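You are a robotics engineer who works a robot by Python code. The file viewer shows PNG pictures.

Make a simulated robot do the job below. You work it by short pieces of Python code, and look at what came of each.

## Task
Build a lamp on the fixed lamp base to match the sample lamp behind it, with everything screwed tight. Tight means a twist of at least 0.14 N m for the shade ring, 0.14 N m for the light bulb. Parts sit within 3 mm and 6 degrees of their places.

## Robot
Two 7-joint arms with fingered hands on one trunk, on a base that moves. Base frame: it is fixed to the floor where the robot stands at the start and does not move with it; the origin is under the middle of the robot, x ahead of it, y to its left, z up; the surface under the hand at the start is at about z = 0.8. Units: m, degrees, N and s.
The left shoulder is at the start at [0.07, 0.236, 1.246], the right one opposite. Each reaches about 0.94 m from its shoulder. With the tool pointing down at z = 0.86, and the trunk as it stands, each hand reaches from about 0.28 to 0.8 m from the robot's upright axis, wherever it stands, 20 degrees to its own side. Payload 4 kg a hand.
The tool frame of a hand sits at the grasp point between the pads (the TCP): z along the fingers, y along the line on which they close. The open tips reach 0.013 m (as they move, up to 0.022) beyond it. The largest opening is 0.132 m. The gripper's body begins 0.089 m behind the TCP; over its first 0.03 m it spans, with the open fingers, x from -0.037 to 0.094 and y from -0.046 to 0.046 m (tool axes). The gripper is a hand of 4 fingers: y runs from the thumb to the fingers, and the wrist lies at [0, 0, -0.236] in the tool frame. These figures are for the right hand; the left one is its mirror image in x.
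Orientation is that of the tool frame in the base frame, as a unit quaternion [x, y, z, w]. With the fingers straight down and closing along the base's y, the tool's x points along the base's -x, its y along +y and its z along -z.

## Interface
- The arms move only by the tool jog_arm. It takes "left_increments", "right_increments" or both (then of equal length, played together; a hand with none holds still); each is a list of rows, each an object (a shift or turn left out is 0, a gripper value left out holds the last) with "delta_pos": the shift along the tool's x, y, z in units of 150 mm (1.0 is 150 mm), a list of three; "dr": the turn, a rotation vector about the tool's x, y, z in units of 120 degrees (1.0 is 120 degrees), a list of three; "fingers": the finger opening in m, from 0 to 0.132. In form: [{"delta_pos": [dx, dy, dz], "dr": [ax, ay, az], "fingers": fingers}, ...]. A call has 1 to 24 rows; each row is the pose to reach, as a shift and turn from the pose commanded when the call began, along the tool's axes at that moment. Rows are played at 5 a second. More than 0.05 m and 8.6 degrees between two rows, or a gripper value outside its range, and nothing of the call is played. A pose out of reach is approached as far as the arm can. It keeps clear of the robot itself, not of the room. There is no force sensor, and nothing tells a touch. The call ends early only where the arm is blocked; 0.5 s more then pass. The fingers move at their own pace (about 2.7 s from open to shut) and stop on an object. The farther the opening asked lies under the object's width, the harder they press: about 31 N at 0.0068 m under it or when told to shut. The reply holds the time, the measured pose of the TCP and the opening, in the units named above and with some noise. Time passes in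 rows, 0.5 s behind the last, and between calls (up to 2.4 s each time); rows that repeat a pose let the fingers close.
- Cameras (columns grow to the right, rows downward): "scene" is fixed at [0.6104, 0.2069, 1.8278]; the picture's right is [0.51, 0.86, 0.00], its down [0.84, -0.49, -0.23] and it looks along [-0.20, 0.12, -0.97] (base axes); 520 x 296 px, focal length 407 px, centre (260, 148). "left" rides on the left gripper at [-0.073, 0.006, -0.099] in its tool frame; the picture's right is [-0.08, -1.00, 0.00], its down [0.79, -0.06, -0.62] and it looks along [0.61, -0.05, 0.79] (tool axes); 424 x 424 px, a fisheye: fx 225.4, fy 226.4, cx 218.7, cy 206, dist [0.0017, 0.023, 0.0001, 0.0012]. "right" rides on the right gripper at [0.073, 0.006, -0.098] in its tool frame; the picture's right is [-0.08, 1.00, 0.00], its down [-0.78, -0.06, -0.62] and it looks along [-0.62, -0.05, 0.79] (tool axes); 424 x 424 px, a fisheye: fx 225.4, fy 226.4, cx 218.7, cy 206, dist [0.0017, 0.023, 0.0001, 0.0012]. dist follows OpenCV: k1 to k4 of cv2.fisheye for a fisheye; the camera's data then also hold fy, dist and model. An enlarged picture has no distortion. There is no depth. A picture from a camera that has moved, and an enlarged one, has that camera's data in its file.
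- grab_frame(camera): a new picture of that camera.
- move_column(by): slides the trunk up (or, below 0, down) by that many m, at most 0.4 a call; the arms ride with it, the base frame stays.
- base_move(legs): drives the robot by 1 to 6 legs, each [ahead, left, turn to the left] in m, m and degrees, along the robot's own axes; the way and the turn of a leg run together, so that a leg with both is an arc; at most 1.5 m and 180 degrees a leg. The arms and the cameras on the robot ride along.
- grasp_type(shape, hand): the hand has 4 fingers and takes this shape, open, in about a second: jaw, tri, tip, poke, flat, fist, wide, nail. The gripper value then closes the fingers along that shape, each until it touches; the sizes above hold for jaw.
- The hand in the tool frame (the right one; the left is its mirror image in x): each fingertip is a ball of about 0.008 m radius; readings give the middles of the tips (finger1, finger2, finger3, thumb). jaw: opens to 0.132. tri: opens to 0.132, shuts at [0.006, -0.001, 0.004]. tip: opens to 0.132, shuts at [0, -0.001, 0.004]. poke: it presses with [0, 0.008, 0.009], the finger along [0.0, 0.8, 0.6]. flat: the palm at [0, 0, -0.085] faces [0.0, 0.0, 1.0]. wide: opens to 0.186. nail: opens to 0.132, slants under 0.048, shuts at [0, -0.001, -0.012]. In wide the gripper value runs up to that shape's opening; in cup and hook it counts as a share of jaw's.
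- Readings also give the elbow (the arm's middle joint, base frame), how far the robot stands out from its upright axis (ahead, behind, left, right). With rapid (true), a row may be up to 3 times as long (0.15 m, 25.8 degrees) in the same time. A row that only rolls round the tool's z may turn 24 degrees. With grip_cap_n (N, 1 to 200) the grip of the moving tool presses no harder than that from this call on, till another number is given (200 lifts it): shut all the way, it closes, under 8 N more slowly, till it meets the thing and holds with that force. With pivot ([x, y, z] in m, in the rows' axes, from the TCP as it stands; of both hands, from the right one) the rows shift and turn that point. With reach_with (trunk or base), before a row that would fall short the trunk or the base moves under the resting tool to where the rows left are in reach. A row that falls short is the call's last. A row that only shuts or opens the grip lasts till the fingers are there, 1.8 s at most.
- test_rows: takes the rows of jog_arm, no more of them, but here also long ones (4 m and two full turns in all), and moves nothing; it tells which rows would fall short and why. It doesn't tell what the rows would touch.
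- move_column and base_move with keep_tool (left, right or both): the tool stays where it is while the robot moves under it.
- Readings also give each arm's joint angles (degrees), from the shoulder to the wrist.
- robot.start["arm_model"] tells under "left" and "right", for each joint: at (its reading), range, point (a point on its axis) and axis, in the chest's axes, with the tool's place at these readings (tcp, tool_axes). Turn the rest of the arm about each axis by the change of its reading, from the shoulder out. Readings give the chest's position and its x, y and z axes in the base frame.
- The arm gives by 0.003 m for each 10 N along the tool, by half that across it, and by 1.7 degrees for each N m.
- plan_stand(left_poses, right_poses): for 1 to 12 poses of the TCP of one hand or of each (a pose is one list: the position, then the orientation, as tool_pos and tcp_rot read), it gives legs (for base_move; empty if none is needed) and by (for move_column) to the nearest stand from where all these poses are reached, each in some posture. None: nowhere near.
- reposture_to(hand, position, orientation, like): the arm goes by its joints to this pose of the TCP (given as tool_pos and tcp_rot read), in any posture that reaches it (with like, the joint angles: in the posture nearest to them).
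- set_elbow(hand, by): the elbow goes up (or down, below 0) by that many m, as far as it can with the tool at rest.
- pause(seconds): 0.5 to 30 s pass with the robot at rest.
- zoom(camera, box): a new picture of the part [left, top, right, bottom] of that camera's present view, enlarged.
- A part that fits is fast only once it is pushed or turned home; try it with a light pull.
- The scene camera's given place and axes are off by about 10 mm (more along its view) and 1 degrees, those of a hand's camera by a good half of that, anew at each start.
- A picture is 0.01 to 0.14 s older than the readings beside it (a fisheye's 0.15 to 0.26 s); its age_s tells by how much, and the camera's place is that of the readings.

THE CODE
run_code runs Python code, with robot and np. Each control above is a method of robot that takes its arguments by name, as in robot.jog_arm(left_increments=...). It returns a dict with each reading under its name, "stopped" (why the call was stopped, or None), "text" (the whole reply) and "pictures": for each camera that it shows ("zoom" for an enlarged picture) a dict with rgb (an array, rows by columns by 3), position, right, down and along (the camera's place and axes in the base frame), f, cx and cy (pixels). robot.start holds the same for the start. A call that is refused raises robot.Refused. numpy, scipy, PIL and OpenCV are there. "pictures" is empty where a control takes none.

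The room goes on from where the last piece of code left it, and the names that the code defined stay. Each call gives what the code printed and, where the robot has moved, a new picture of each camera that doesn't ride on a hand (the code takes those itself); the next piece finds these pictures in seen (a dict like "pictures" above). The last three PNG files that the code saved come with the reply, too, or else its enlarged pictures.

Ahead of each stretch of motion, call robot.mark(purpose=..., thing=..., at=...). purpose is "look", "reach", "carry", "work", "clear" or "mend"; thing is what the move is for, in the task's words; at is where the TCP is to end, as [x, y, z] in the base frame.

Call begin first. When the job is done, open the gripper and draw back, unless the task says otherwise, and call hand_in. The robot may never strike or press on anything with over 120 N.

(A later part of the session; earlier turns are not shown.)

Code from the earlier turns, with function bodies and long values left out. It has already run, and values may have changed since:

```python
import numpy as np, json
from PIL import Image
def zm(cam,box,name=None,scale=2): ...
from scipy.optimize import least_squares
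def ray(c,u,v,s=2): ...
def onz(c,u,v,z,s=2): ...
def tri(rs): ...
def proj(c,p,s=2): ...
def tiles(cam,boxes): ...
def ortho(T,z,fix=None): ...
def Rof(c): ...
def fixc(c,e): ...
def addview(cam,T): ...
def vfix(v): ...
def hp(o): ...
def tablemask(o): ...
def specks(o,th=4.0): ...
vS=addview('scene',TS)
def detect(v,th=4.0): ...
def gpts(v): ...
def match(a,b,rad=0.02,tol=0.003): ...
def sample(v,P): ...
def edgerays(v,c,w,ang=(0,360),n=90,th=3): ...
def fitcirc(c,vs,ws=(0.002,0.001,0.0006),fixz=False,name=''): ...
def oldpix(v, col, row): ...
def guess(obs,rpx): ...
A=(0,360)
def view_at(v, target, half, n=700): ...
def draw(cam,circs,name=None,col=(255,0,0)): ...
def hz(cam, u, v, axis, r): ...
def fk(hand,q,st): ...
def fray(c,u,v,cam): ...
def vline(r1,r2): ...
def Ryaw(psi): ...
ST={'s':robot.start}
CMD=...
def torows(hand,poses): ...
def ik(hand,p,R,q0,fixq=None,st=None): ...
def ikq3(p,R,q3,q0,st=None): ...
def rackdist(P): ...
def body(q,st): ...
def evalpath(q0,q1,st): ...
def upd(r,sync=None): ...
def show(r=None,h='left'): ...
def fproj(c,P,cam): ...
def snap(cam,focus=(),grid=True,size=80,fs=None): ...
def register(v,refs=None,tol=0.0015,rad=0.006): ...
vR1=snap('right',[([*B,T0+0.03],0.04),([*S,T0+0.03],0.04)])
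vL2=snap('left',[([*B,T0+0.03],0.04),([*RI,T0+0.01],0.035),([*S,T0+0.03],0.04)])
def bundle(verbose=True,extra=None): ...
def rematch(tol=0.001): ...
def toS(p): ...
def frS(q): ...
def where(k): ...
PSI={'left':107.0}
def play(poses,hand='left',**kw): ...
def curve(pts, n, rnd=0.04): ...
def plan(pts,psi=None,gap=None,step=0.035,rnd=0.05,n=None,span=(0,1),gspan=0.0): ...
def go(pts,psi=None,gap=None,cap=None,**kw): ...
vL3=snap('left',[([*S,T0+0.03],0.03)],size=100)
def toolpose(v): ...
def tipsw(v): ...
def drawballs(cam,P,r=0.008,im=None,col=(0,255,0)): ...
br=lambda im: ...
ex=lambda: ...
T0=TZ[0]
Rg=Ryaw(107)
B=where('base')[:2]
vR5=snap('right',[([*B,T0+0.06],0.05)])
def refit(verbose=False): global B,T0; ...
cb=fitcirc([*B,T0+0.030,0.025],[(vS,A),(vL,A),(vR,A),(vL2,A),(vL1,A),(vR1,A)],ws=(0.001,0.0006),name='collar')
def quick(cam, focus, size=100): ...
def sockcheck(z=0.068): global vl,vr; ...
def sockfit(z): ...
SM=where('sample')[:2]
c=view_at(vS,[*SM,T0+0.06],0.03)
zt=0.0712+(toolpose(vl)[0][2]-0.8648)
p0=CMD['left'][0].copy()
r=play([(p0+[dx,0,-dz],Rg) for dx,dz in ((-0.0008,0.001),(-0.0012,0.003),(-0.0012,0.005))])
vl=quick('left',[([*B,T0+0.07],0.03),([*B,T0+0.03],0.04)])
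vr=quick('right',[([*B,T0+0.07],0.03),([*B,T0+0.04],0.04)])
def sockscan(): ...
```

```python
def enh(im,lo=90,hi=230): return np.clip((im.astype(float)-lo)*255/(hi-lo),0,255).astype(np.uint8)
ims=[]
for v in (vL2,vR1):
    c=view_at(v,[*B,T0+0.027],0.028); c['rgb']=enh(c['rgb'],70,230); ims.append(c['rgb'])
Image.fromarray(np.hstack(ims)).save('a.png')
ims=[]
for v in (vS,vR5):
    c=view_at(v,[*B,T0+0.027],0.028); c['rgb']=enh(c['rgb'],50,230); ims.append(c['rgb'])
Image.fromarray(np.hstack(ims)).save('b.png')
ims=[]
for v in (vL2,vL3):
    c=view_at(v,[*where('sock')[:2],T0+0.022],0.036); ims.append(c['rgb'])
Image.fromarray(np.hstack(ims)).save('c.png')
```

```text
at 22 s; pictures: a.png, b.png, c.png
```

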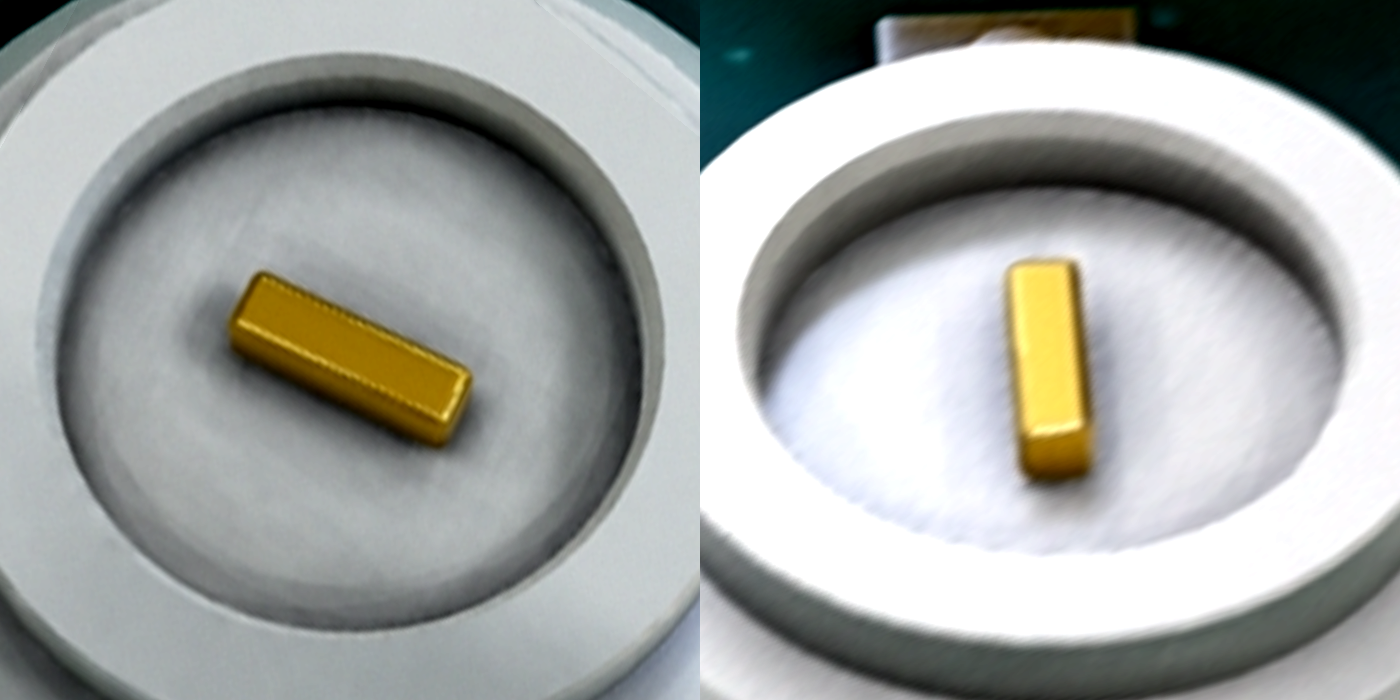

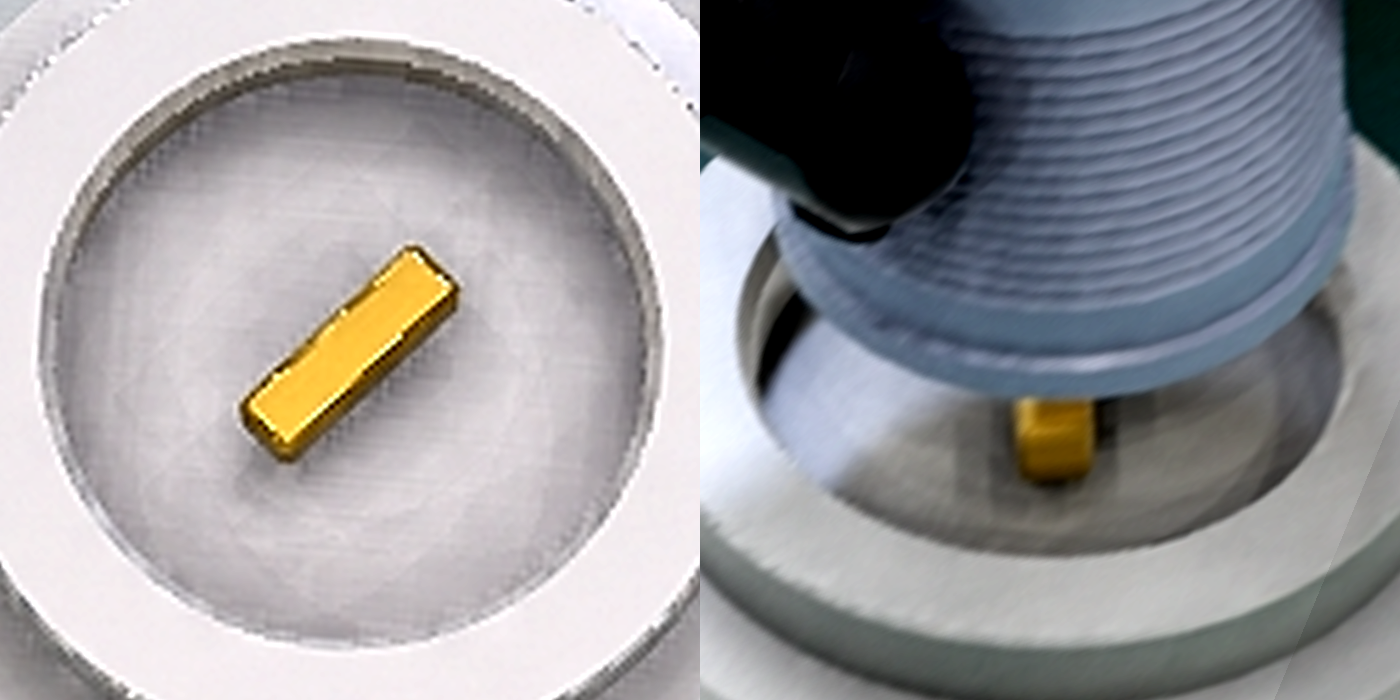

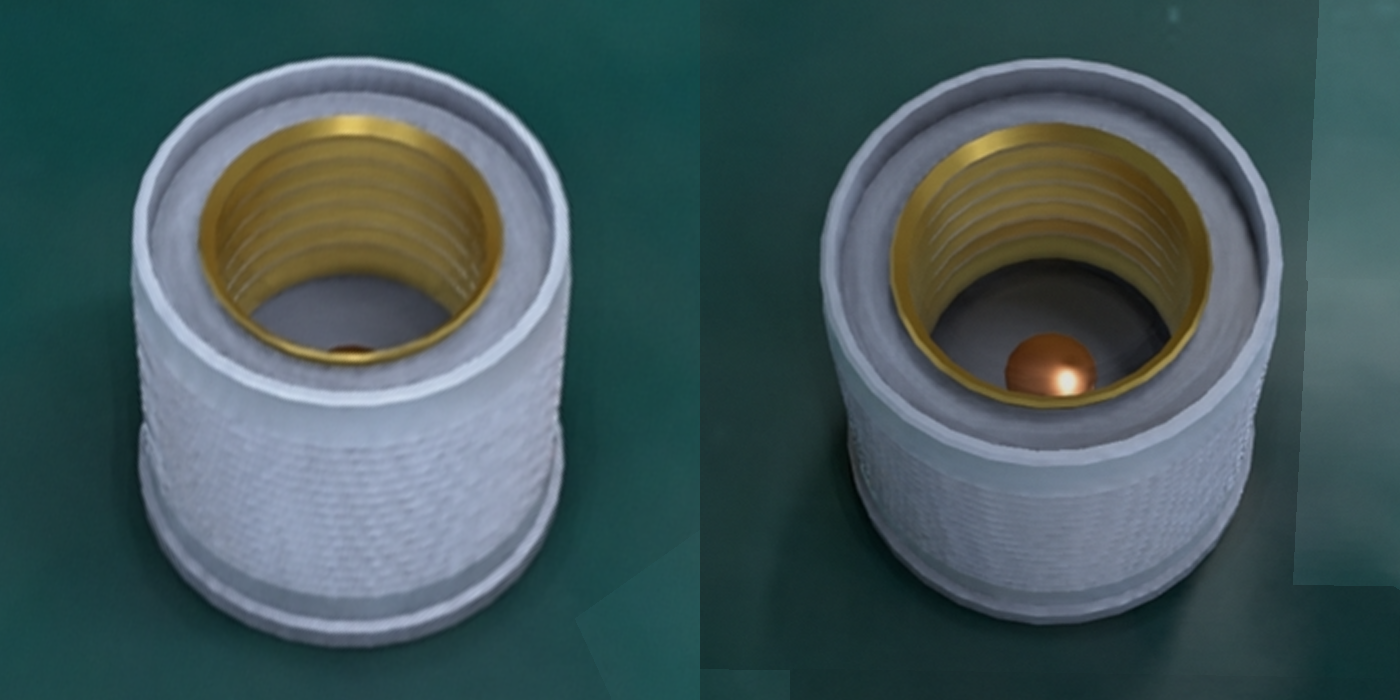

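```python
PIV=np.array([-0.0006,-0.0012,0]); AX=np.array([0.4136,0.2982])
def onaxis(psi,z,piv=None,ax=None):
    R=Ryaw(psi); return np.r_[AX if ax is None else ax,z]-R@(PIV if piv is None else piv),R
robot.mark(purpose='work',thing='lamp socket',at=[float(AX[0]),float(AX[1]),0.858])
r=play([onaxis(107,z) for z in (0.852,0.8575)]); show(r)
def turn(psi1,z0,z1=None,step=5,**kw):
    ps0=PSI['left']; z1=z0 if z1 is None else z1; n=int(np.ceil(abs(psi1-ps0)/step))
    r=play([onaxis(ps0+(psi1-ps0)*t,z0+(z1-z0)*t) for t in np.linspace(0,1,n+1)[1:]],**kw); PSI['left']=psi1; show(r); return r
r=turn(152,0.8575,grip_cap_n=15)
vl=quick('left',[([*B,T0+0.07],0.03),([*B,T0+0.03],0.04)]); vr=quick('right',[([*B,T0+0.07],0.03),([*B,T0+0.04],0.04)])
sockscan()
```

```text
t 22.2 stop None pos [0.414, 0.2972, 0.8618] yaw 106.9 z [ 0.001  0.002 -1.   ] gap 0.033
   q [101.7, 69.8, -119.5, 122.3, -72.1, -6.6, -22.7] elbow [0.2312, 0.4947, 1.267] chest [0.0191, -0.0582, 1.2532] 
   tips [[-0.0229, 0.0136, 0.0039], [0.0, 0.0255, 0.0037], [0.023, 0.0108, 0.0041], [0.0004, -0.0304, 0.0019]]
t 24.5 stop None pos [0.4155, 0.2962, 0.8622] yaw 151.9 z [ 0.006 -0.001 -1.   ] gap 0.032
   q [100.2, 69.8, -118.4, 121.9, -71.8, -7.1, 22.0] elbow [0.2312, 0.4947, 1.267] chest [0.0186, -0.0587, 1.2554] 
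   tips [[-0.023, 0.0146, 0.0052], [0.0003, 0.0261, 0.0049], [0.023, 0.0108, 0.0041], [0.0001, -0.0298, 0.0023]]
left matches 268 own [3.6 1.1 0.9] [ 0.09 -0.65  0.71] tool [0.4163 0.2976 0.8634]
right matches 476 own [2.1 1.  0.8] [ 0.04  0.01 -0.05] tool [ 0.5756 -0.0516  1.0982]
score 102
brass [0.4156 0.2991 0.8719 0.015 ] dia 0.0299 h 0.0695 n [83, 47] med 0.10
top [0.416  0.2993 0.8739 0.0208] dia 0.0415 h 0.0715 n [77, 48] med 0.17
off [ 1.1254 -0.0173]
at 24 s; pictures: scene, a.png
```

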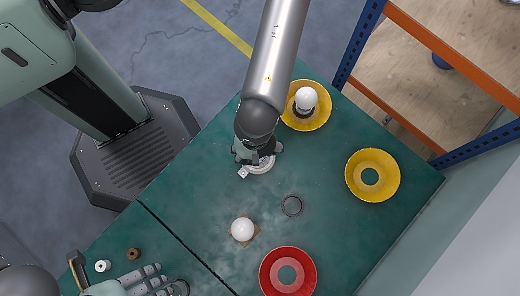

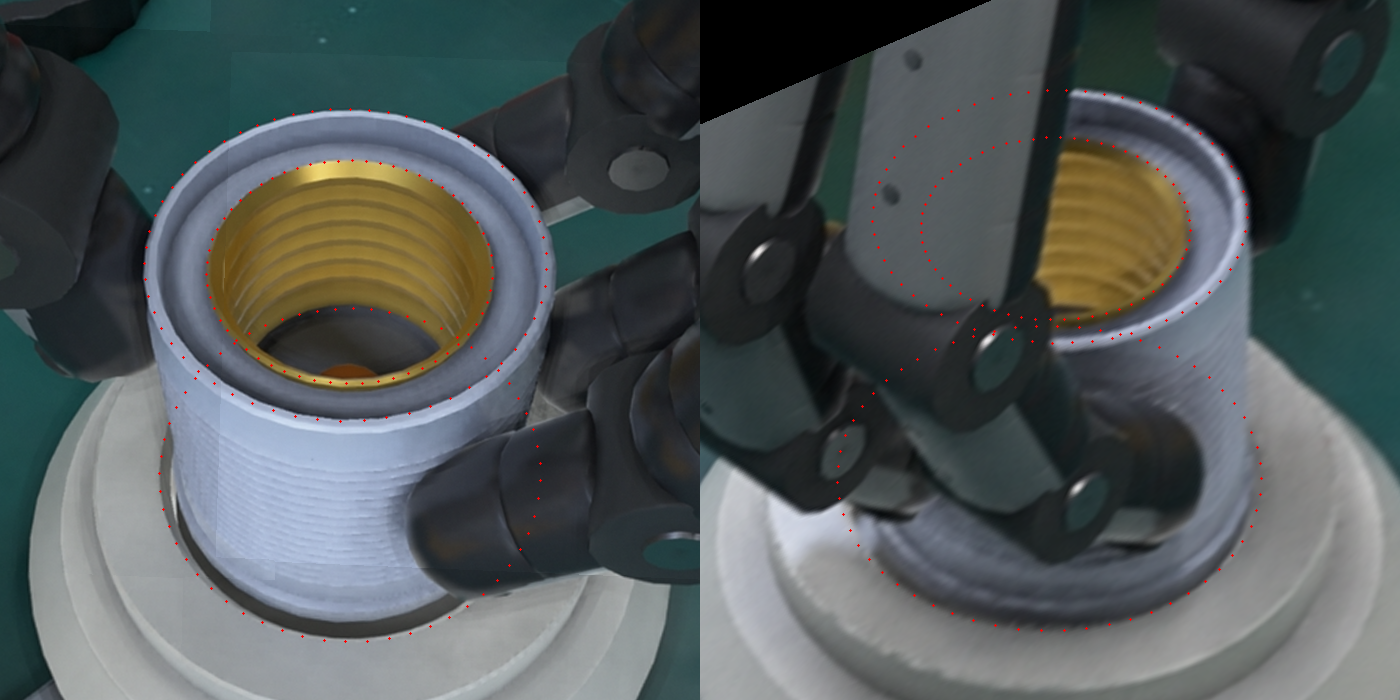

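```python
AX=np.array([0.4123,0.2986])
r=turn(197,0.8575)
vl=quick('left',[([*B,T0+0.07],0.03),([*B,T0+0.03],0.04)]); vr=quick('right',[([*B,T0+0.07],0.03),([*B,T0+0.04],0.04)])
sockscan()
```

```text
t 26.7 stop None pos [0.4159, 0.2987, 0.8575] yaw -163.1 z [ 0.005 -0.005 -1.   ] gap 0.0309
   q [96.0, 70.8, -114.1, 121.5, -72.6, -8.1, 66.0] elbow [0.2272, 0.4932, 1.2562] chest [0.0208, -0.0574, 1.2563] 
   tips [[-0.023, 0.0146, 0.0052], [0.0003, 0.0261, 0.0049], [0.0237, 0.0118, 0.0052], [0.0001, -0.0298, 0.0023]]
left matches 372 own [ 2.2  0.7 -2.4] [-0.03 -0.15  0.61] tool [0.4149 0.2991 0.8588]
right matches 489 own [-0.1 -0.7 -0. ] [ 0.06 -0.09 -0.04] tool [ 0.5758 -0.0516  1.0968]
score 77
brass [0.4151 0.2999 0.8648 0.0152] dia 0.0304 h 0.0624 n [87, 54] med 0.13
top [0.415  0.2999 0.867  0.0213] dia 0.0426 h 0.0646 n [83, 37] med 0.14
off [0.1718 0.5787]
at 27 s; pictures: scene, a.png
```

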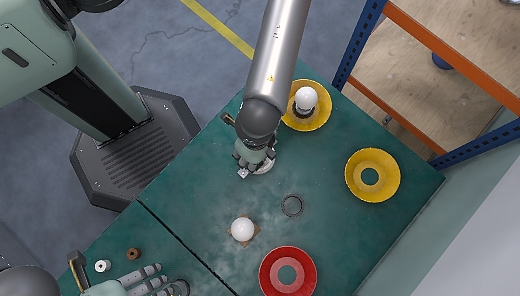

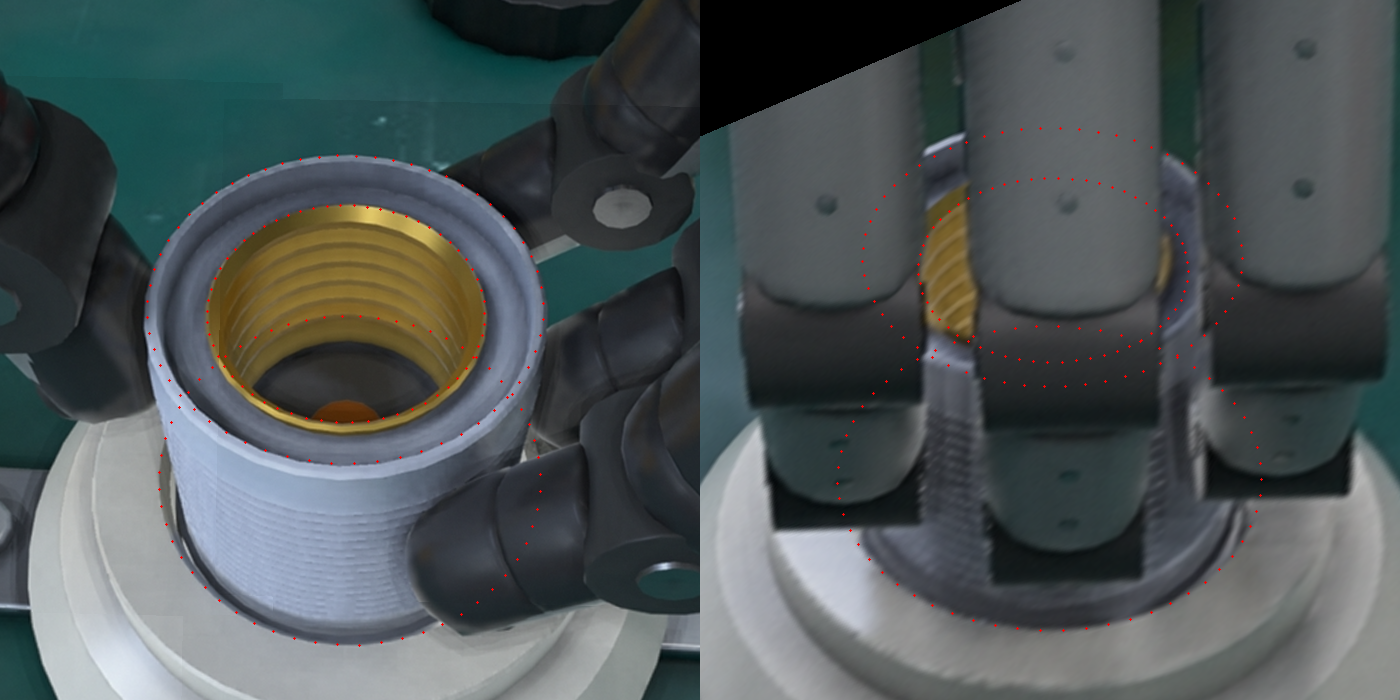

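```python
def fitr(c,vs,ws=(0.001,0.0006),name=''):
    # circle of known radius
    c=np.array(c,float)
    for w in ws:
        E=[edgerays(v,c,w,ang) for v,ang in vs]
        def res(x):
            r=[]
            for o,d in E:
                p=o+d*((x[2]-o[2])/d[:,2])[:,None]; r.append(np.linalg.norm(p[:,:2]-x[:2],axis=1)-c[3])
            return np.concatenate(r)
        s=least_squares(res,c[:3],loss='cauchy',f_scale=0.0002,x_scale=0.001); c[:3]=s.x
    print(name,'off mm',np.round((c[:2]-B)*1000,2),'h %.4f'%(c[2]-T0),'n',[len(d) for o,d in E],'med %.2f'%(1000*np.median(abs(s.fun))))
    return c
fitr([*B,T0+0.066,0.02125],[(vl,A)],name='top'); fitr([*B,T0+0.0645,0.015],[(vl,A)],name='brass')
robot.mark(purpose='work',thing='lamp socket',at=[float(AX[0]),float(AX[1]),0.848])
AX=np.array([0.4123,0.2980])
r=play([(*onaxis(197,z),0.0) for z in (0.857,0.854,0.850,0.847)],grip_cap_n=35); show(r)
vl=quick('left',[([*B,T0+0.07],0.03),([*B,T0+0.03],0.04)])
top=fitr([*B,T0+0.066,0.02125],[(vl,A)],name='top'); brs=fitr([*B,T0+0.0645,0.015],[(vl,A)],name='brass')
Image.fromarray(draw(view_at(vl,[*B,T0+0.055],0.04),[top,brs,cb])).save('a.png')
```

```text
top off mm [-0.32  0.44] h 0.0651 n [87] med 0.08
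brass off mm [-1.05 -0.05] h 0.0641 n [88] med 0.11
t 27.6 stop None pos [0.4152, 0.2979, 0.8543] yaw -163.3 z [ 0.008 -0.003 -1.   ] gap 0.0309
   q [94.7, 70.0, -114.5, 120.4, -71.3, -8.9, 65.3] elbow [0.2307, 0.495, 1.263] chest [0.0189, -0.0584, 1.2627] 
   tips [[-0.023, 0.0146, 0.0052], [0.0001, 0.0252, 0.0041], [0.0231, 0.0113, 0.0036], [0.0001, -0.0298, 0.0023]]
left matches 436 own [ 1.7  1.2 -1.7] [ 0.1  -0.03 -0.  ] tool [0.416  0.2991 0.8572]
top off mm [0.6  0.41] h 0.0646 n [63] med 0.07
brass off mm [1.78 0.73] h 0.0617 n [85] med 0.07
at 28 s; pictures: scene, a.png
```

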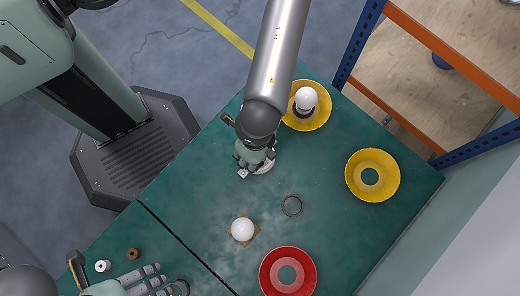

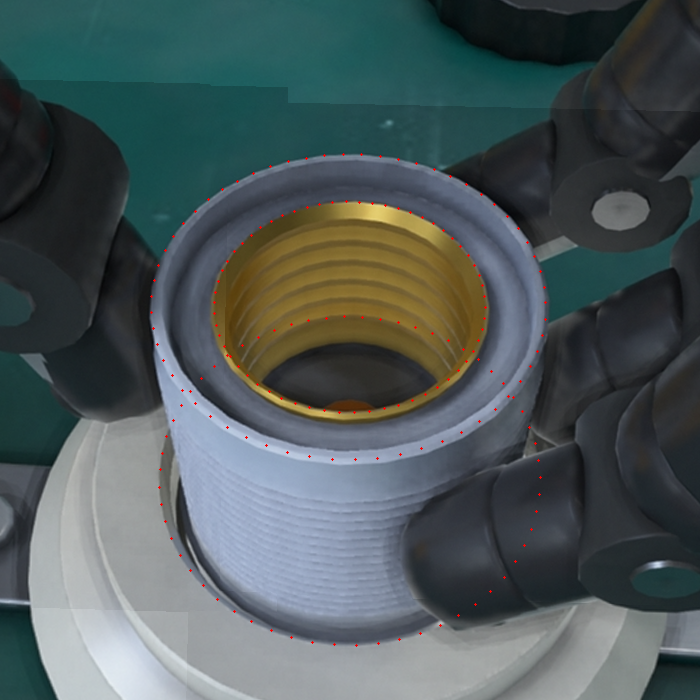

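```python
robot.mark(purpose='work',thing='lamp socket',at=[float(AX[0]),float(AX[1]),0.860])
AX=np.array([0.4133,0.2982])
r=play([onaxis(197,z) for z in (0.853,0.858,0.8605,0.8605)]); show(r)
vl=quick('left',[([*B,T0+0.07],0.03),([*B,T0+0.03],0.04)])
zt=0.0646+max(0,toolpose(vl)[0][2]-0.8578)
top=fitr([*B,T0+zt,0.02125],[(vl,A)],name='top'); brs=fitr([*B,T0+zt-0.0018,0.015],[(vl,A)],name='brass')
Image.fromarray(draw(view_at(vl,[*B,T0+0.055],0.04),[top,brs,cb])).save('a.png')
```

```text
t 28.5 stop None pos [0.4151, 0.2971, 0.8568] yaw -163.2 z [-0.003 -0.007 -1.   ] gap 0.0302
   q [95.0, 70.2, -114.1, 120.8, -72.1, -8.3, 65.7] elbow [0.2298, 0.4898, 1.2638] chest [0.0211, -0.0562, 1.2622] 
   tips [[-0.023, 0.0146, 0.0052], [-0.0007, 0.0262, 0.0048], [0.0231, 0.0113, 0.0036], [-0.0004, -0.0292, 0.0032]]
left matches 437 own [ 0.6  0.6 -0.2] [ 0.02 -0.    0.02] tool [0.416  0.2992 0.8581]
top off mm [-0.31 -0.01] h 0.0654 n [85] med 0.09
brass off mm [1.7  0.65] h 0.0617 n [89] med 0.09
at 29 s; pictures: scene, a.png
```

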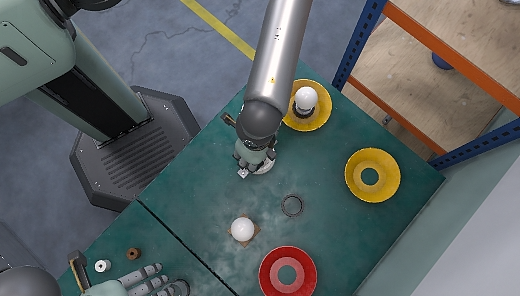

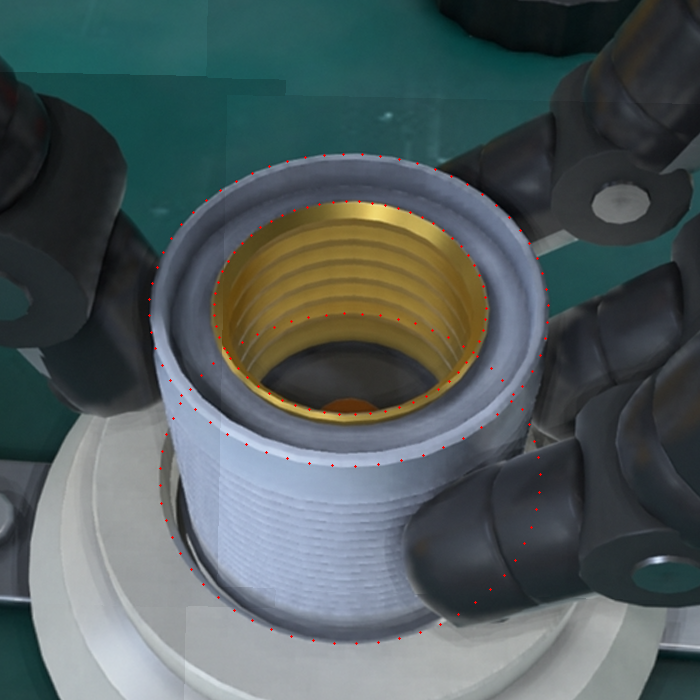

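```python
SH=where('shade')[:2]
p0,Rc=onaxis(197,0.857)
robot.mark(purpose='clear',thing='lamp socket',at=[float(p0[0]),float(p0[1]),0.90])
r=play([(p0,Rc,None),(p0,Rc,0.07)]); show(r)
robot.mark(purpose='reach',thing='yellow shade',at=[float(SH[0]),float(SH[1]),float(T0+0.03)])
pts=[[*p0[:2],T0+0.135],[0.53,0.40,T0+0.135],[*SH,T0+0.095]]
poses,_=plan(pts,psi=250,gap=0.132,span=(0.12,1),gspan=0.15)
print(len(poses),robot.test_rows(left_increments=torows('left',poses))['text'])
P=np.array([p for p,_,_ in poses]); SM=where('sample')[:2]; print('nearest to the sample',np.linalg.norm(P[:,:2]-SM,axis=1).min())
```

```text
t 30.6 stop None pos [0.4148, 0.2981, 0.8566] yaw -163.0 z [ 0.    -0.002 -1.   ] gap 0.0715
   q [94.8, 70.2, -114.0, 120.8, -72.0, -8.7, 65.9] elbow [0.2298, 0.4898, 1.2638] chest [0.0189, -0.0572, 1.2619] 
   tips [[-0.0227, 0.0431, 0.0047], [0.0001, 0.0442, 0.0052], [0.023, 0.0429, 0.0055], [-0.0005, -0.0474, 0.0033]]
16 every row is in reach
left fingertips at the last pose, as now bent (base frame): [[0.635, 0.484, 0.892], [0.643, 0.505, 0.892], [0.65, 0.527, 0.892], [0.558, 0.536, 0.894]]
nearest to the sample 0.1534100264715068
at 31 s; pictures: scene
```

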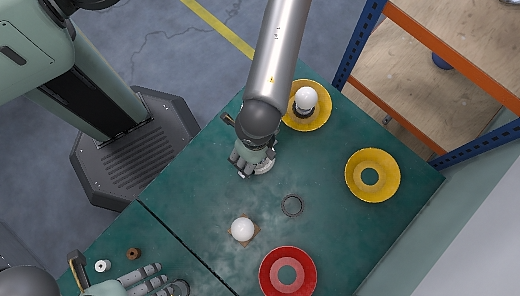

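```python
go(pts,psi=250,gap=0.132,span=(0.12,1),gspan=0.15)
r=upd(robot.grasp_type(shape='wide',hand='left')); show(r)
vl=snap('left',[([*SH,T0+0.02],0.075)],size=100); register(vl); vL6=vl
vr=snap('right',[([*B,T0+0.06],0.04)]); register(vr); vR6=vr
vs=dict(vS); vs['T']=[zm('scene',[214,132,301,181])]
refit(True); SH=where('shade')[:2]; print('B',B,'SH',SH,'tool',toolpose(vl)[0],CMD['left'][0])
top=fitcirc([*B,T0+0.065,0.02125],[(vs,A),(vr,A)],ws=(0.001,0.0006),name='socket top'); print((top[:2]-B)*1000)
cb=np.r_[B,T0+0.0298,0.025]
Image.fromarray(np.hstack([draw(view_at(v,[*B,T0+0.05],0.04),[top,cb]) for v in (vs,vr)])).save('b.png')
Image.fromarray(vl['full']['rgb']).resize((848,848),Image.LANCZOS).save('a.png')
```

```text
t 34.3 stop None pos [0.6024, 0.5184, 0.8958] yaw -110.4 z [ 0.001 -0.004 -1.   ] gap 0.1318
   q [97.1, 49.4, -122.5, 46.0, -72.6, 22.1, 68.4] elbow [0.3313, 0.4207, 1.2747] chest [0.0201, -0.0568, 1.2602] 
   tips [[-0.0234, 0.0741, 0.0049], [-0.0004, 0.0737, 0.0048], [0.0232, 0.0743, 0.0053], [0.0004, -0.0769, 0.0026]]
t 35.2 stop None pos [0.6027, 0.5197, 0.8976] yaw -110.4 z [ 0.001 -0.004 -1.   ] gap 0.1839
   q [97.1, 49.4, -122.5, 46.1, -72.6, 22.0, 68.5] elbow [0.3313, 0.4207, 1.2747] chest [0.02, -0.0569, 1.2602] 
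   tips [[-0.0228, 0.101, -0.0115], [0.0, 0.1005, -0.0118], [0.0229, 0.1017, -0.0117], [0.0002, -0.101, -0.0145]]
view 10 left 19 tiles 92 specks {0: 29, 1: 13, 2: 16, 3: 14, 4: 26, 5: 18, 6: 11, 7: 15, 8: 12, 9: 17}
view 11 right 9 tiles 152 specks {0: 68, 1: 59, 2: 87, 3: 61, 4: 105, 5: 69, 6: 41, 7: 103, 8: 52, 9: 117, 10: 20}
scene [-2.2  0.  -0.3] [-0.09 -0.61 -0.23] sd [0.9 0.9 1.8] [0.04 0.05 0.12]
left [ -0.7  -0.7 -10.3] [-0.16  0.02  0.72] sd [0.3 0.6 0.7] [0.04 0.09 0.11]
right [ 3.2  1.1 -0.2] [-0.05 -0.08 -0.03] sd [0.8 1.  1. ] [0.04 0.09 0.11]
table 0.8024 +- 0.0007
  own 1 left [ 1.3 -0.4 -0.1] [-0.05  0.02  0.05]
  own 2 right [-0.7  0.3 -0.5] [-0.06  0.01 -0.01]
  own 3 left [-2.  -0.1  0.8] [ 0.04  0.08 -0.04]
  own 4 right [-1.4  1.5  0.8] [ 0.05 -0.01  0.05]
  own 5 left [ 0.6 -0.6  0.2] [ 0.03 -0.04  0.01]
  own 6 left [ 0.7  0.3 -0.1] [-0.05 -0.06 -0.01]
  own 7 right [ 0.5 -1.1 -0. ] [-0.01  0.03 -0.01]
  own 8 left [-1.   0.8  0. ] [-0.01 -0.04  0.02]
  own 9 right [ 0.5 -1.   0. ] [ 0.01  0.03 -0.01]
  own 10 left [ 0.3 -0.  -0.8] [0.03 0.04 0.01]
  own 11 right [ 1.1  0.3 -0.3] [ 0.01 -0.06 -0.02]
med mm [0.08, 0.09, 0.11, 0.1, 0.13, 0.12, 0.11, 0.1, 0.12, 0.14, 0.07, 0.11, 0.11, 0.11, 0.09, 0.08, 0.1, 0.09, 0.1, 0.08, 0.08, 0.11, 0.1, 0.11, 0.14, 0.09, 0.11, 0.09, 0.09, 0.1, 0.11, 0.12, 0.1, 0.1, 0.09, 0.1, 0.12, 0.09, 0.1, 0.14, 0.09, 0.11, 0.09, 0.08, 0.12, 0.07, 0.06, 0.1, 0.1, 0.18, 0.08, 0.06, 0.14, 0.06, 0.1, 0.1, 0.11, 0.1, 0.14, 0.08, 0.1, 0.09, 0.07, 0.1, 0.09, 0.09]
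B [0.4152 0.2994] SH [0.6022 0.5201] tool [0.6019 0.5188 0.8977] [0.602  0.5198 0.8974]
socket top [0.4152 0.2994 0.8679 0.0213] dia 0.0426 h 0.0655 n [88, 89] med 0.12
[-0.0008 -0.0442]
at 35 s; pictures: scene, b.png, a.png
```

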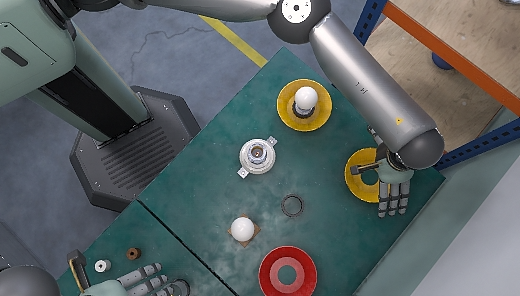

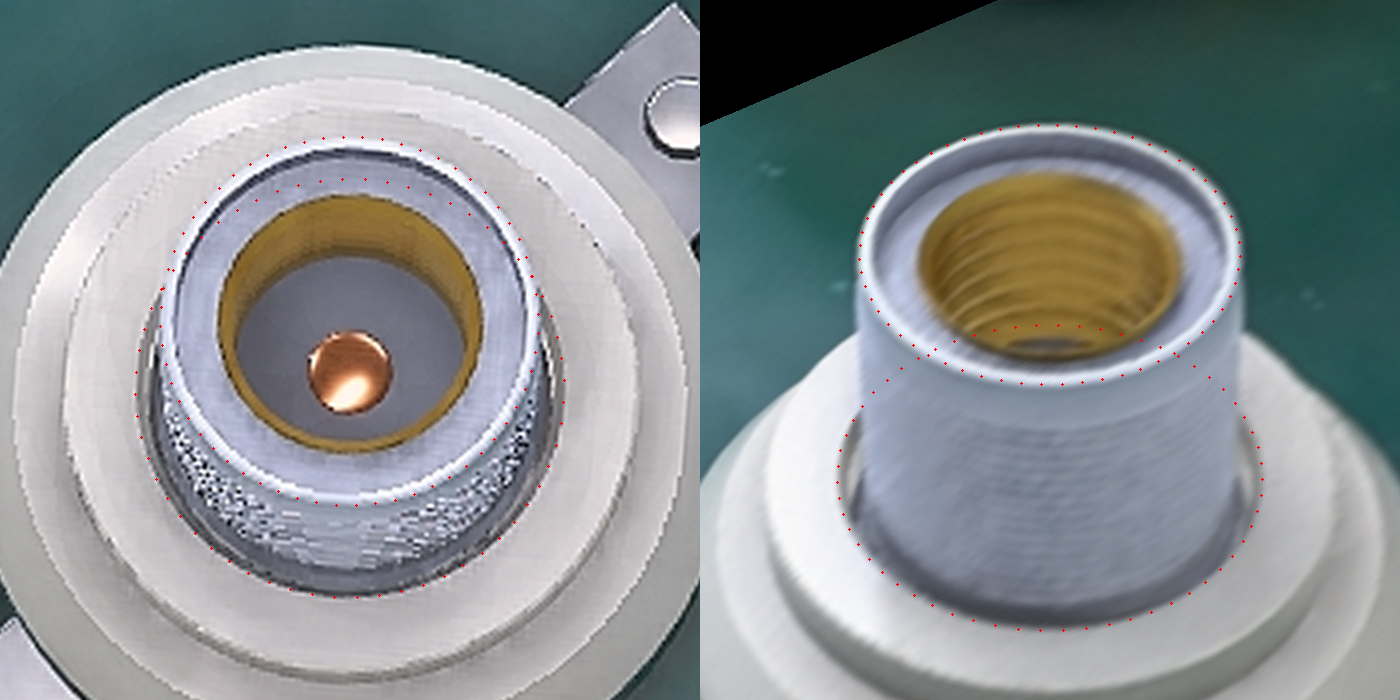

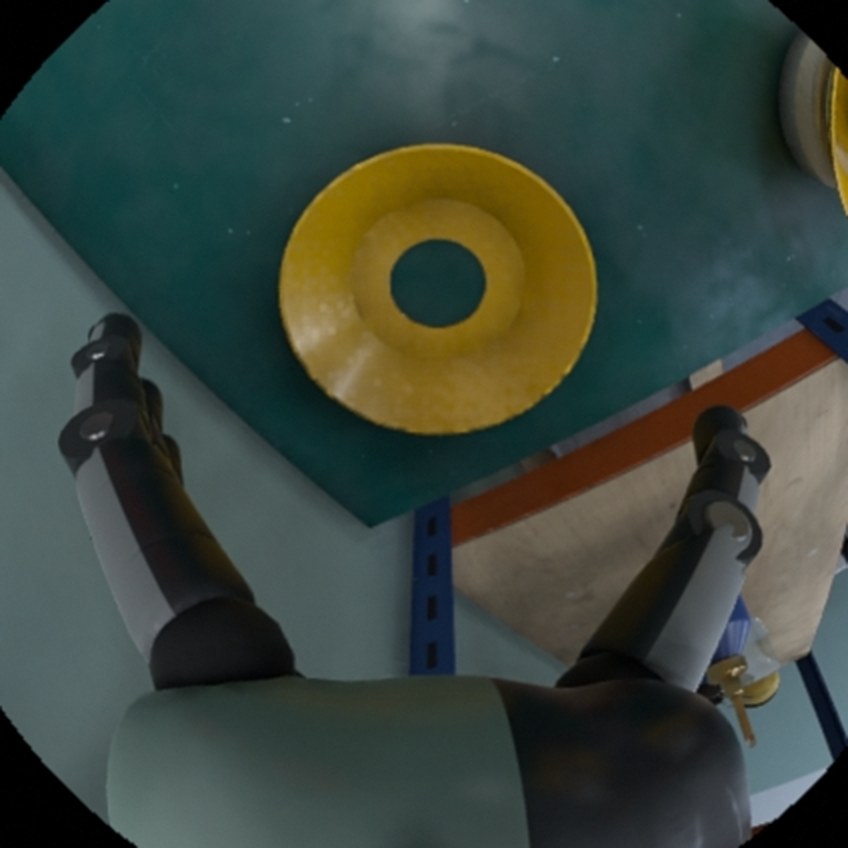

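```python
Rg=Ryaw(250); pg=np.r_[SH+[0.0002,0.0007],T0+0.031]
go([pg],gap=0.150,n=6)
vl=quick('left',[([*SH,T0+0.02],0.075)])
TP=tipsw(vl); print(TP-[*SH,T0])
Image.fromarray(vl['full']['rgb']).resize((848,848),Image.LANCZOS).save('a.png')
```

```text
t 37.6 stop None pos [0.6025, 0.5204, 0.8341] yaw -110.2 z [ 0.002 -0.003 -1.   ] gap 0.1469
   q [88.1, 46.6, -121.1, 40.2, -66.2, 23.4, 68.7] elbow [0.3408, 0.4097, 1.2351] chest [0.0198, -0.0568, 1.2602] 
   tips [[-0.0231, 0.0836, -0.0008], [0.0, 0.0827, 0.0001], [0.023, 0.0828, 0.0], [-0.0009, -0.084, -0.0003]]
left matches 76 own [ 0.2  0.4 -0.6] [-0.02  0.01  0.02] tool [0.6029 0.5195 0.8347]
[[ 0.0711 -0.0513  0.0335]
 [ 0.0782 -0.0293  0.0326]
 [ 0.0863 -0.0078  0.0326]
 [-0.0784  0.0277  0.0324]]
at 38 s; pictures: scene, a.png
```

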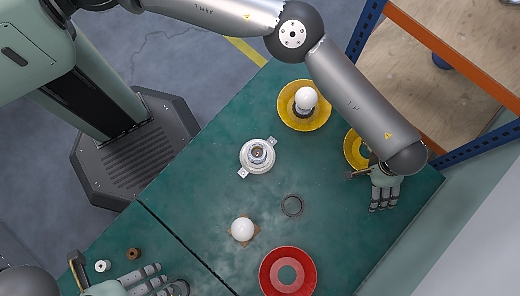

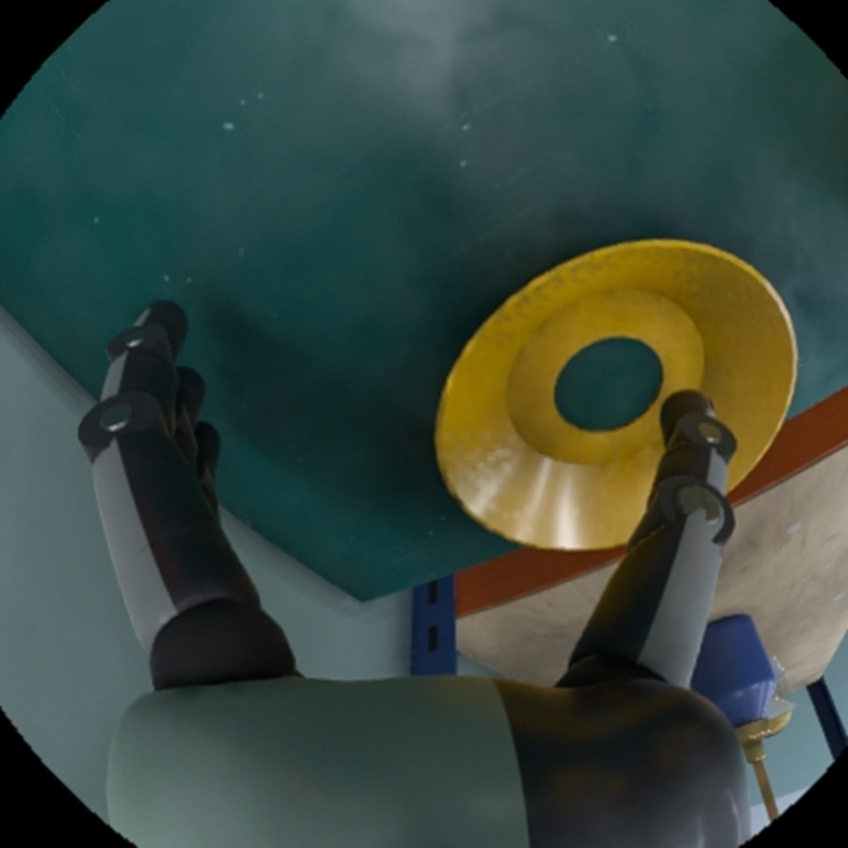

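```python
print(ST['s']['text'])
z=zm('scene',[320,115,430,215],'b.png')
o=ortho(vl['T'],T0+0.002,vfix(vl)); Image.fromarray(o[::-1,::-1][100:800,:700]).save('a.png')
c=vl['full']; o_,d_=fray(c,608/2,384/2,'left'); g=o_+d_*(T0+0.002-o_[2])/d_[2]; print(g,g[:2]-SH)
h=fitcirc([*g,0.0231],[(vl,A)],ws=(0.003,0.001,0.0006),fixz=True,name='hole')
rim=fitcirc([*h[:2],T0+0.0292,0.0687],[(vl,A)],ws=(0.003,0.001,0.0006),fixz=True,name='rim')
Image.fromarray(draw(view_at(vl,[*h[:2],T0+0.02],0.09),[h,rim,[*h[:3],0.042]])).save('c.png')
```

```text
time: 37.6
left_tool_pos: [0.6025, 0.5204, 0.8341]
left_tcp_rot: [0.82, 0.572, 0.0, 0.002]
left_finger_gap: 0.1469
left_shape: wide
left_fingertips: [[-0.0231, 0.0836, -0.0008], [0.0, 0.0827, 0.0001], [0.023, 0.0828, 0.0], [-0.0009, -0.084, -0.0003]]
left_joint angles: [88.1, 46.6, -121.1, 40.2, -66.2, 23.4, 68.7]
left_elbow: [0.3408, 0.4097, 1.2351]
right_tool_pos: [0.5754, -0.0519, 1.0979]
right_tcp_rot: [0.0, 1.0, -0.002, -0.001]
right_finger_gap: 0.1318
right_shape: jaw
right_fingertips: [[0.0229, 0.0737, 0.0051], [0.0003, 0.0741, 0.0047], [-0.0234, 0.0742, 0.0045], [-0.0003, -0.0755, 0.0043]]
right_joint angles: [118.3, 3.7, -106.7, 76.3, -83.0, 30.8, 70.2]
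right_elbow: [0.3962, -0.2889, 1.4191]
left joints allow a turn about the tool's z of: [250.0, -140.0]
trunk travel left (down, up): [-0.742, 0.198]
robot x, y, heading: [0.0136, -0.057, 0.1]
stands out: [0.686, 0.288, 0.623, 0.301]
chest position: [0.0198, -0.0568, 1.2602]
chest axes: [[1.0, 0.0007, -0.004], [-0.0007, 1.0, -0.002], [0.004, 0.002, 1.0]]
[0.5446 0.5507 0.8044] [-0.0576  0.0306]
hole [0.5433 0.5541 0.8044 0.0231] dia 0.0462 h 0.0020 n [90] med 0.01
rim [0.5431 0.5545 0.8316 0.0686] dia 0.1372 h 0.0292 n [82] med 0.02
at 38 s; pictures: b.png, a.png, c.png
```

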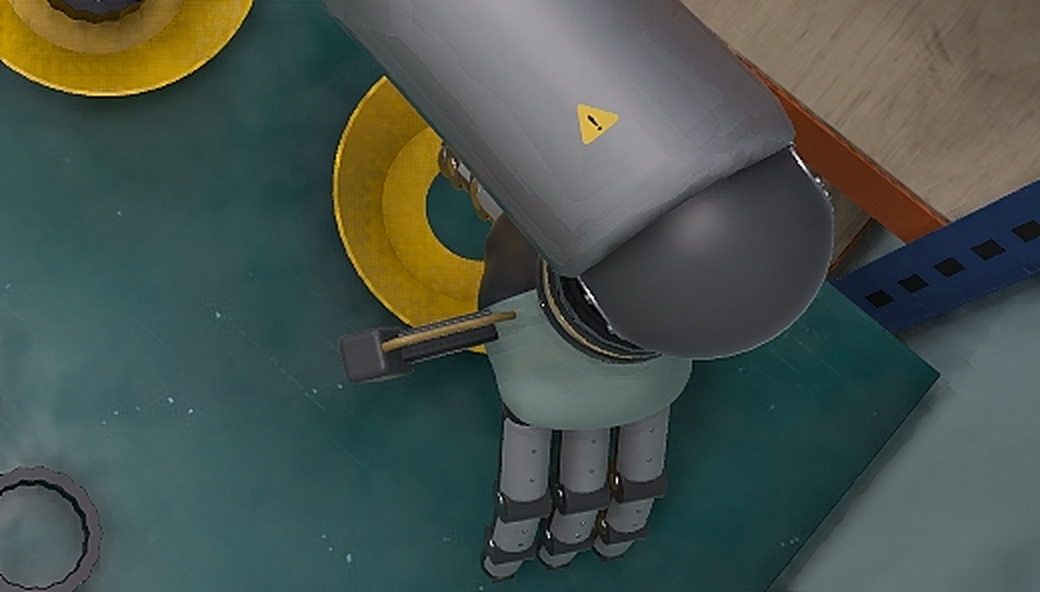

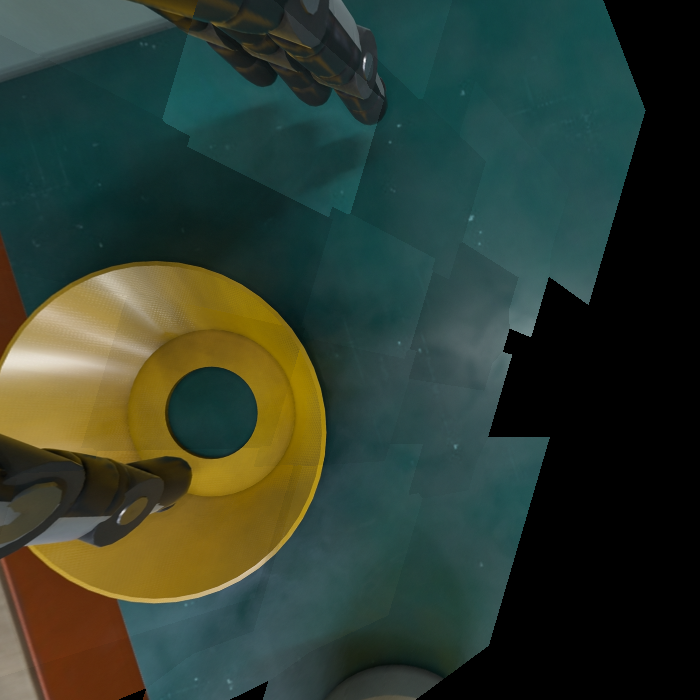

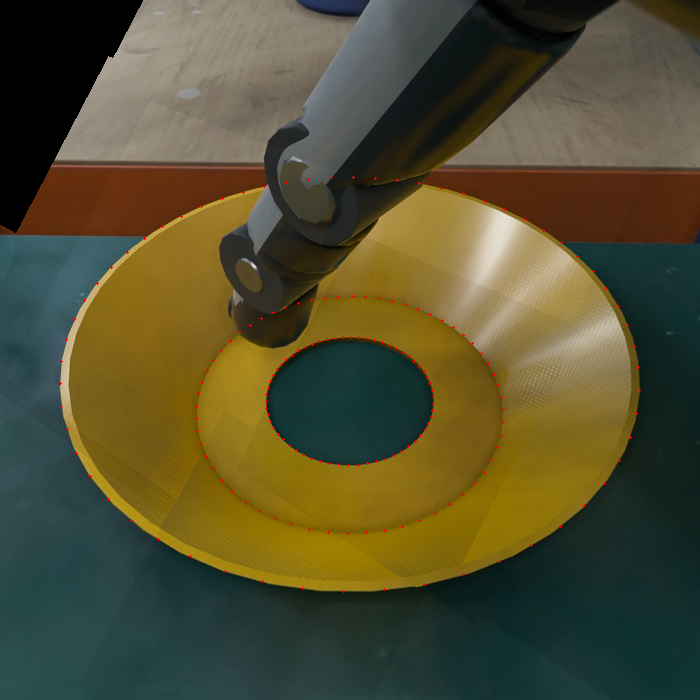

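```python
SH=(h[:2]+rim[:2])/2
pg=np.r_[SH+[-0.0005,0.0005],T0+0.028]; Rg=Ryaw(275)
q=ikq3(pg,Rg,-121,np.array(ST['s']['left_joint angles'])); _,_,P,rr=body(q,ST['s']); print(np.round(q),'rack clearance',np.round(rackdist(P)-rr,3))
p0=CMD['left'][0]
pts=[p0+[0,0,0.045],[*pg[:2],p0[2]+0.045],pg+[0,0,0.012]]
poses,_=plan(pts,psi=275,gap=0.186,step=0.02,rnd=0.022,span=(0.15,0.85),gspan=0.08)
poses+=[(pg+[0,0,dz],Rg,None) for dz in (0.008,0.004,0)]
print(len(poses),robot.test_rows(left_increments=torows('left',poses))['text'])
```

```text
[  90.   58. -121.   53.  -65.   18.   94.] rack clearance [0.411 0.343 0.275 0.207 0.142 0.08  0.09  0.081 0.083 0.085 0.087 0.089 0.094 0.082 0.071 0.081 0.081 0.081 0.083 0.083 0.118 0.118 0.175]
13 every row is in reach
left fingertips at the last pose, as now bent (base frame): [[0.627, 0.539, 0.83], [0.624, 0.562, 0.83], [0.623, 0.585, 0.83], [0.459, 0.547, 0.831]]
at 38 s; pictures: scene
```

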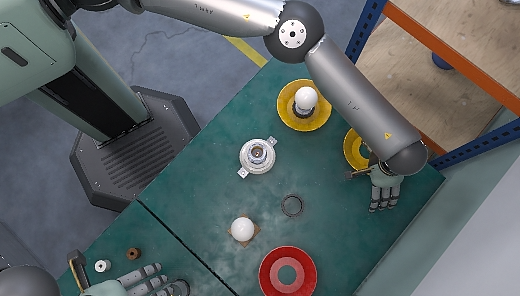

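```python
robot.mark(purpose='mend',thing='yellow shade',at=[float(x) for x in pg])
go([p0+[0,0,0.045],[*pg[:2],p0[2]+0.045],pg+[0,0,0.02]],psi=275,gap=0.186,step=0.02,rnd=0.022,span=(0.15,0.85),gspan=0.08)
def shadefit(v,c,h0=0.0,fix=True):
    h=fitcirc([*c,T0+h0+0.002,0.0231],[(v,A)],ws=(0.003,0.001,0.0006),fixz=True,name='hole')
    rim=fitcirc([*h[:2],T0+h0+0.0292,0.0687],[(v,A)],ws=(0.003,0.001,0.0006),fixz=True,name='rim')
    return h,rim
vl=quick('left',[([*SH,T0+0.02],0.075)]); h,rim=shadefit(vl,SH)
print(tipsw(vl)-[*h[:2],T0])
Image.fromarray(vl['full']['rgb']).resize((848,848),Image.LANCZOS).save('a.png')
```

```text
t 39.9 stop None pos [0.5422, 0.5547, 0.8523] yaw -84.9 z [ 0.    -0.003 -1.   ] gap 0.1845
   q [92.2, 60.4, -117.8, 55.4, -68.7, 15.3, 92.7] elbow [0.2827, 0.4659, 1.2559] chest [0.0205, -0.0565, 1.2638] 
   tips [[-0.0232, 0.1015, -0.0117], [-0.0003, 0.103, -0.0121], [0.0229, 0.1021, -0.0123], [-0.0003, -0.1027, -0.0155]]
left matches 81 own [ 0.4  3.1 -3.8] [-0.04  0.15  0.01] tool [0.5412 0.5541 0.8569]
hole [0.5433 0.5541 0.8044 0.0231] dia 0.0462 h 0.0020 n [90] med 0.00
rim [0.5433 0.5544 0.8316 0.0686] dia 0.1372 h 0.0292 n [90] med 0.10
[[ 0.101  -0.014   0.0659]
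 [ 0.1005  0.009   0.0662]
 [ 0.0975  0.032   0.0663]
 [-0.1044 -0.0095  0.0704]]
at 40 s; pictures: scene, a.png
```

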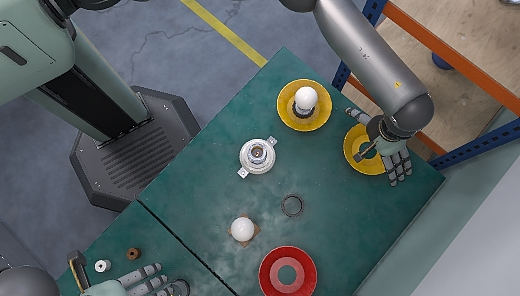

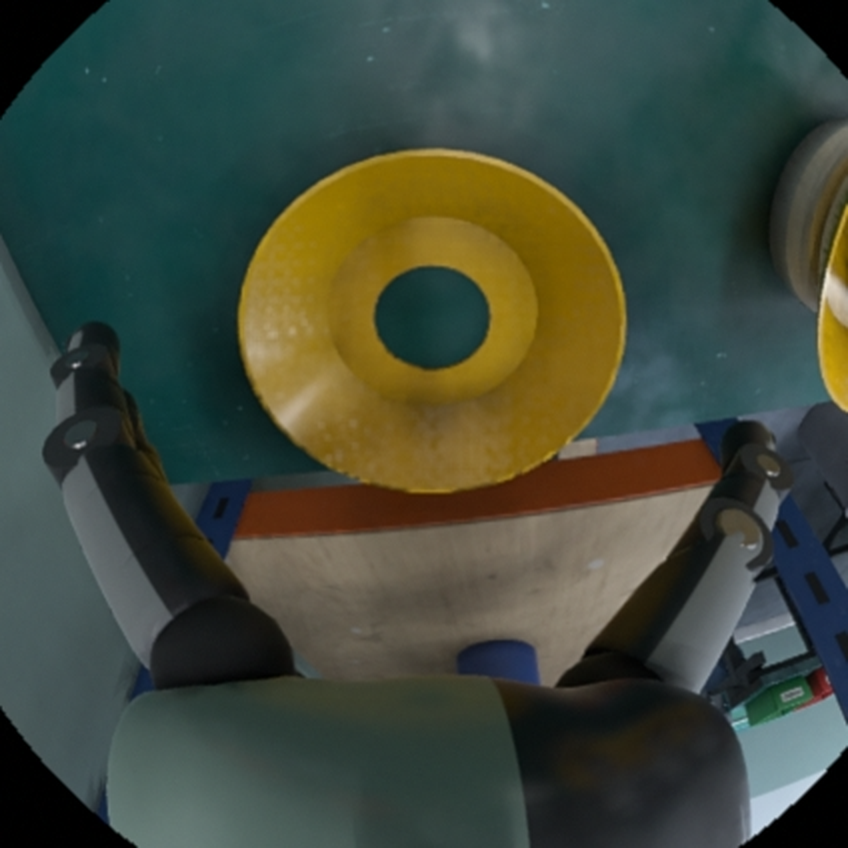

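```python
pg=np.r_[SH+[0.0003,0.0003],T0+0.028]
robot.mark(purpose='reach',thing='yellow shade',at=[float(x) for x in pg])
r=play([(pg+[0,0,dz],Rg,None) for dz in (0.013,0.006,0.002,0)]+[(pg,Rg,g) for g in (0.175,0.165,0.158)],grip_cap_n=6); show(r)
vl=quick('left',[([*SH,T0+0.02],0.075)]); h,rim=shadefit(vl,SH)
TP=tipsw(vl); print(TP-[*h[:2],T0],np.linalg.norm(TP[:,:2]-h[:2],axis=1))
Image.fromarray(vl['full']['rgb']).resize((848,848),Image.LANCZOS).save('a.png')
```

```text
t 42.9 stop None pos [0.5425, 0.5534, 0.8307] yaw -84.9 z [ 0.    -0.003 -1.   ] gap 0.1557
   q [89.0, 59.4, -117.3, 53.9, -66.2, 15.7, 93.1] elbow [0.2862, 0.461, 1.2455] chest [0.0204, -0.0565, 1.2638] 
   tips [[-0.0224, 0.0866, -0.0032], [0.0004, 0.0874, -0.003], [0.0223, 0.0881, -0.0042], [-0.0005, -0.0864, -0.0034]]
left matches 40 own [ 1.4  1.  -0.7] [ 0.08 -0.   -0.  ] tool [0.542  0.5525 0.8317]
hole [0.5433 0.5541 0.8044 0.0231] dia 0.0462 h 0.0020 n [90] med 0.00
rim [0.5433 0.5544 0.8316 0.0686] dia 0.1371 h 0.0292 n [90] med 0.01
[[ 0.0869 -0.0162  0.0324]
 [ 0.0857  0.0066  0.0322]
 [ 0.0844  0.0284  0.0333]
 [-0.0874 -0.0097  0.0329]] [0.0884 0.0859 0.0891 0.0879]
at 43 s; pictures: scene, a.png
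```

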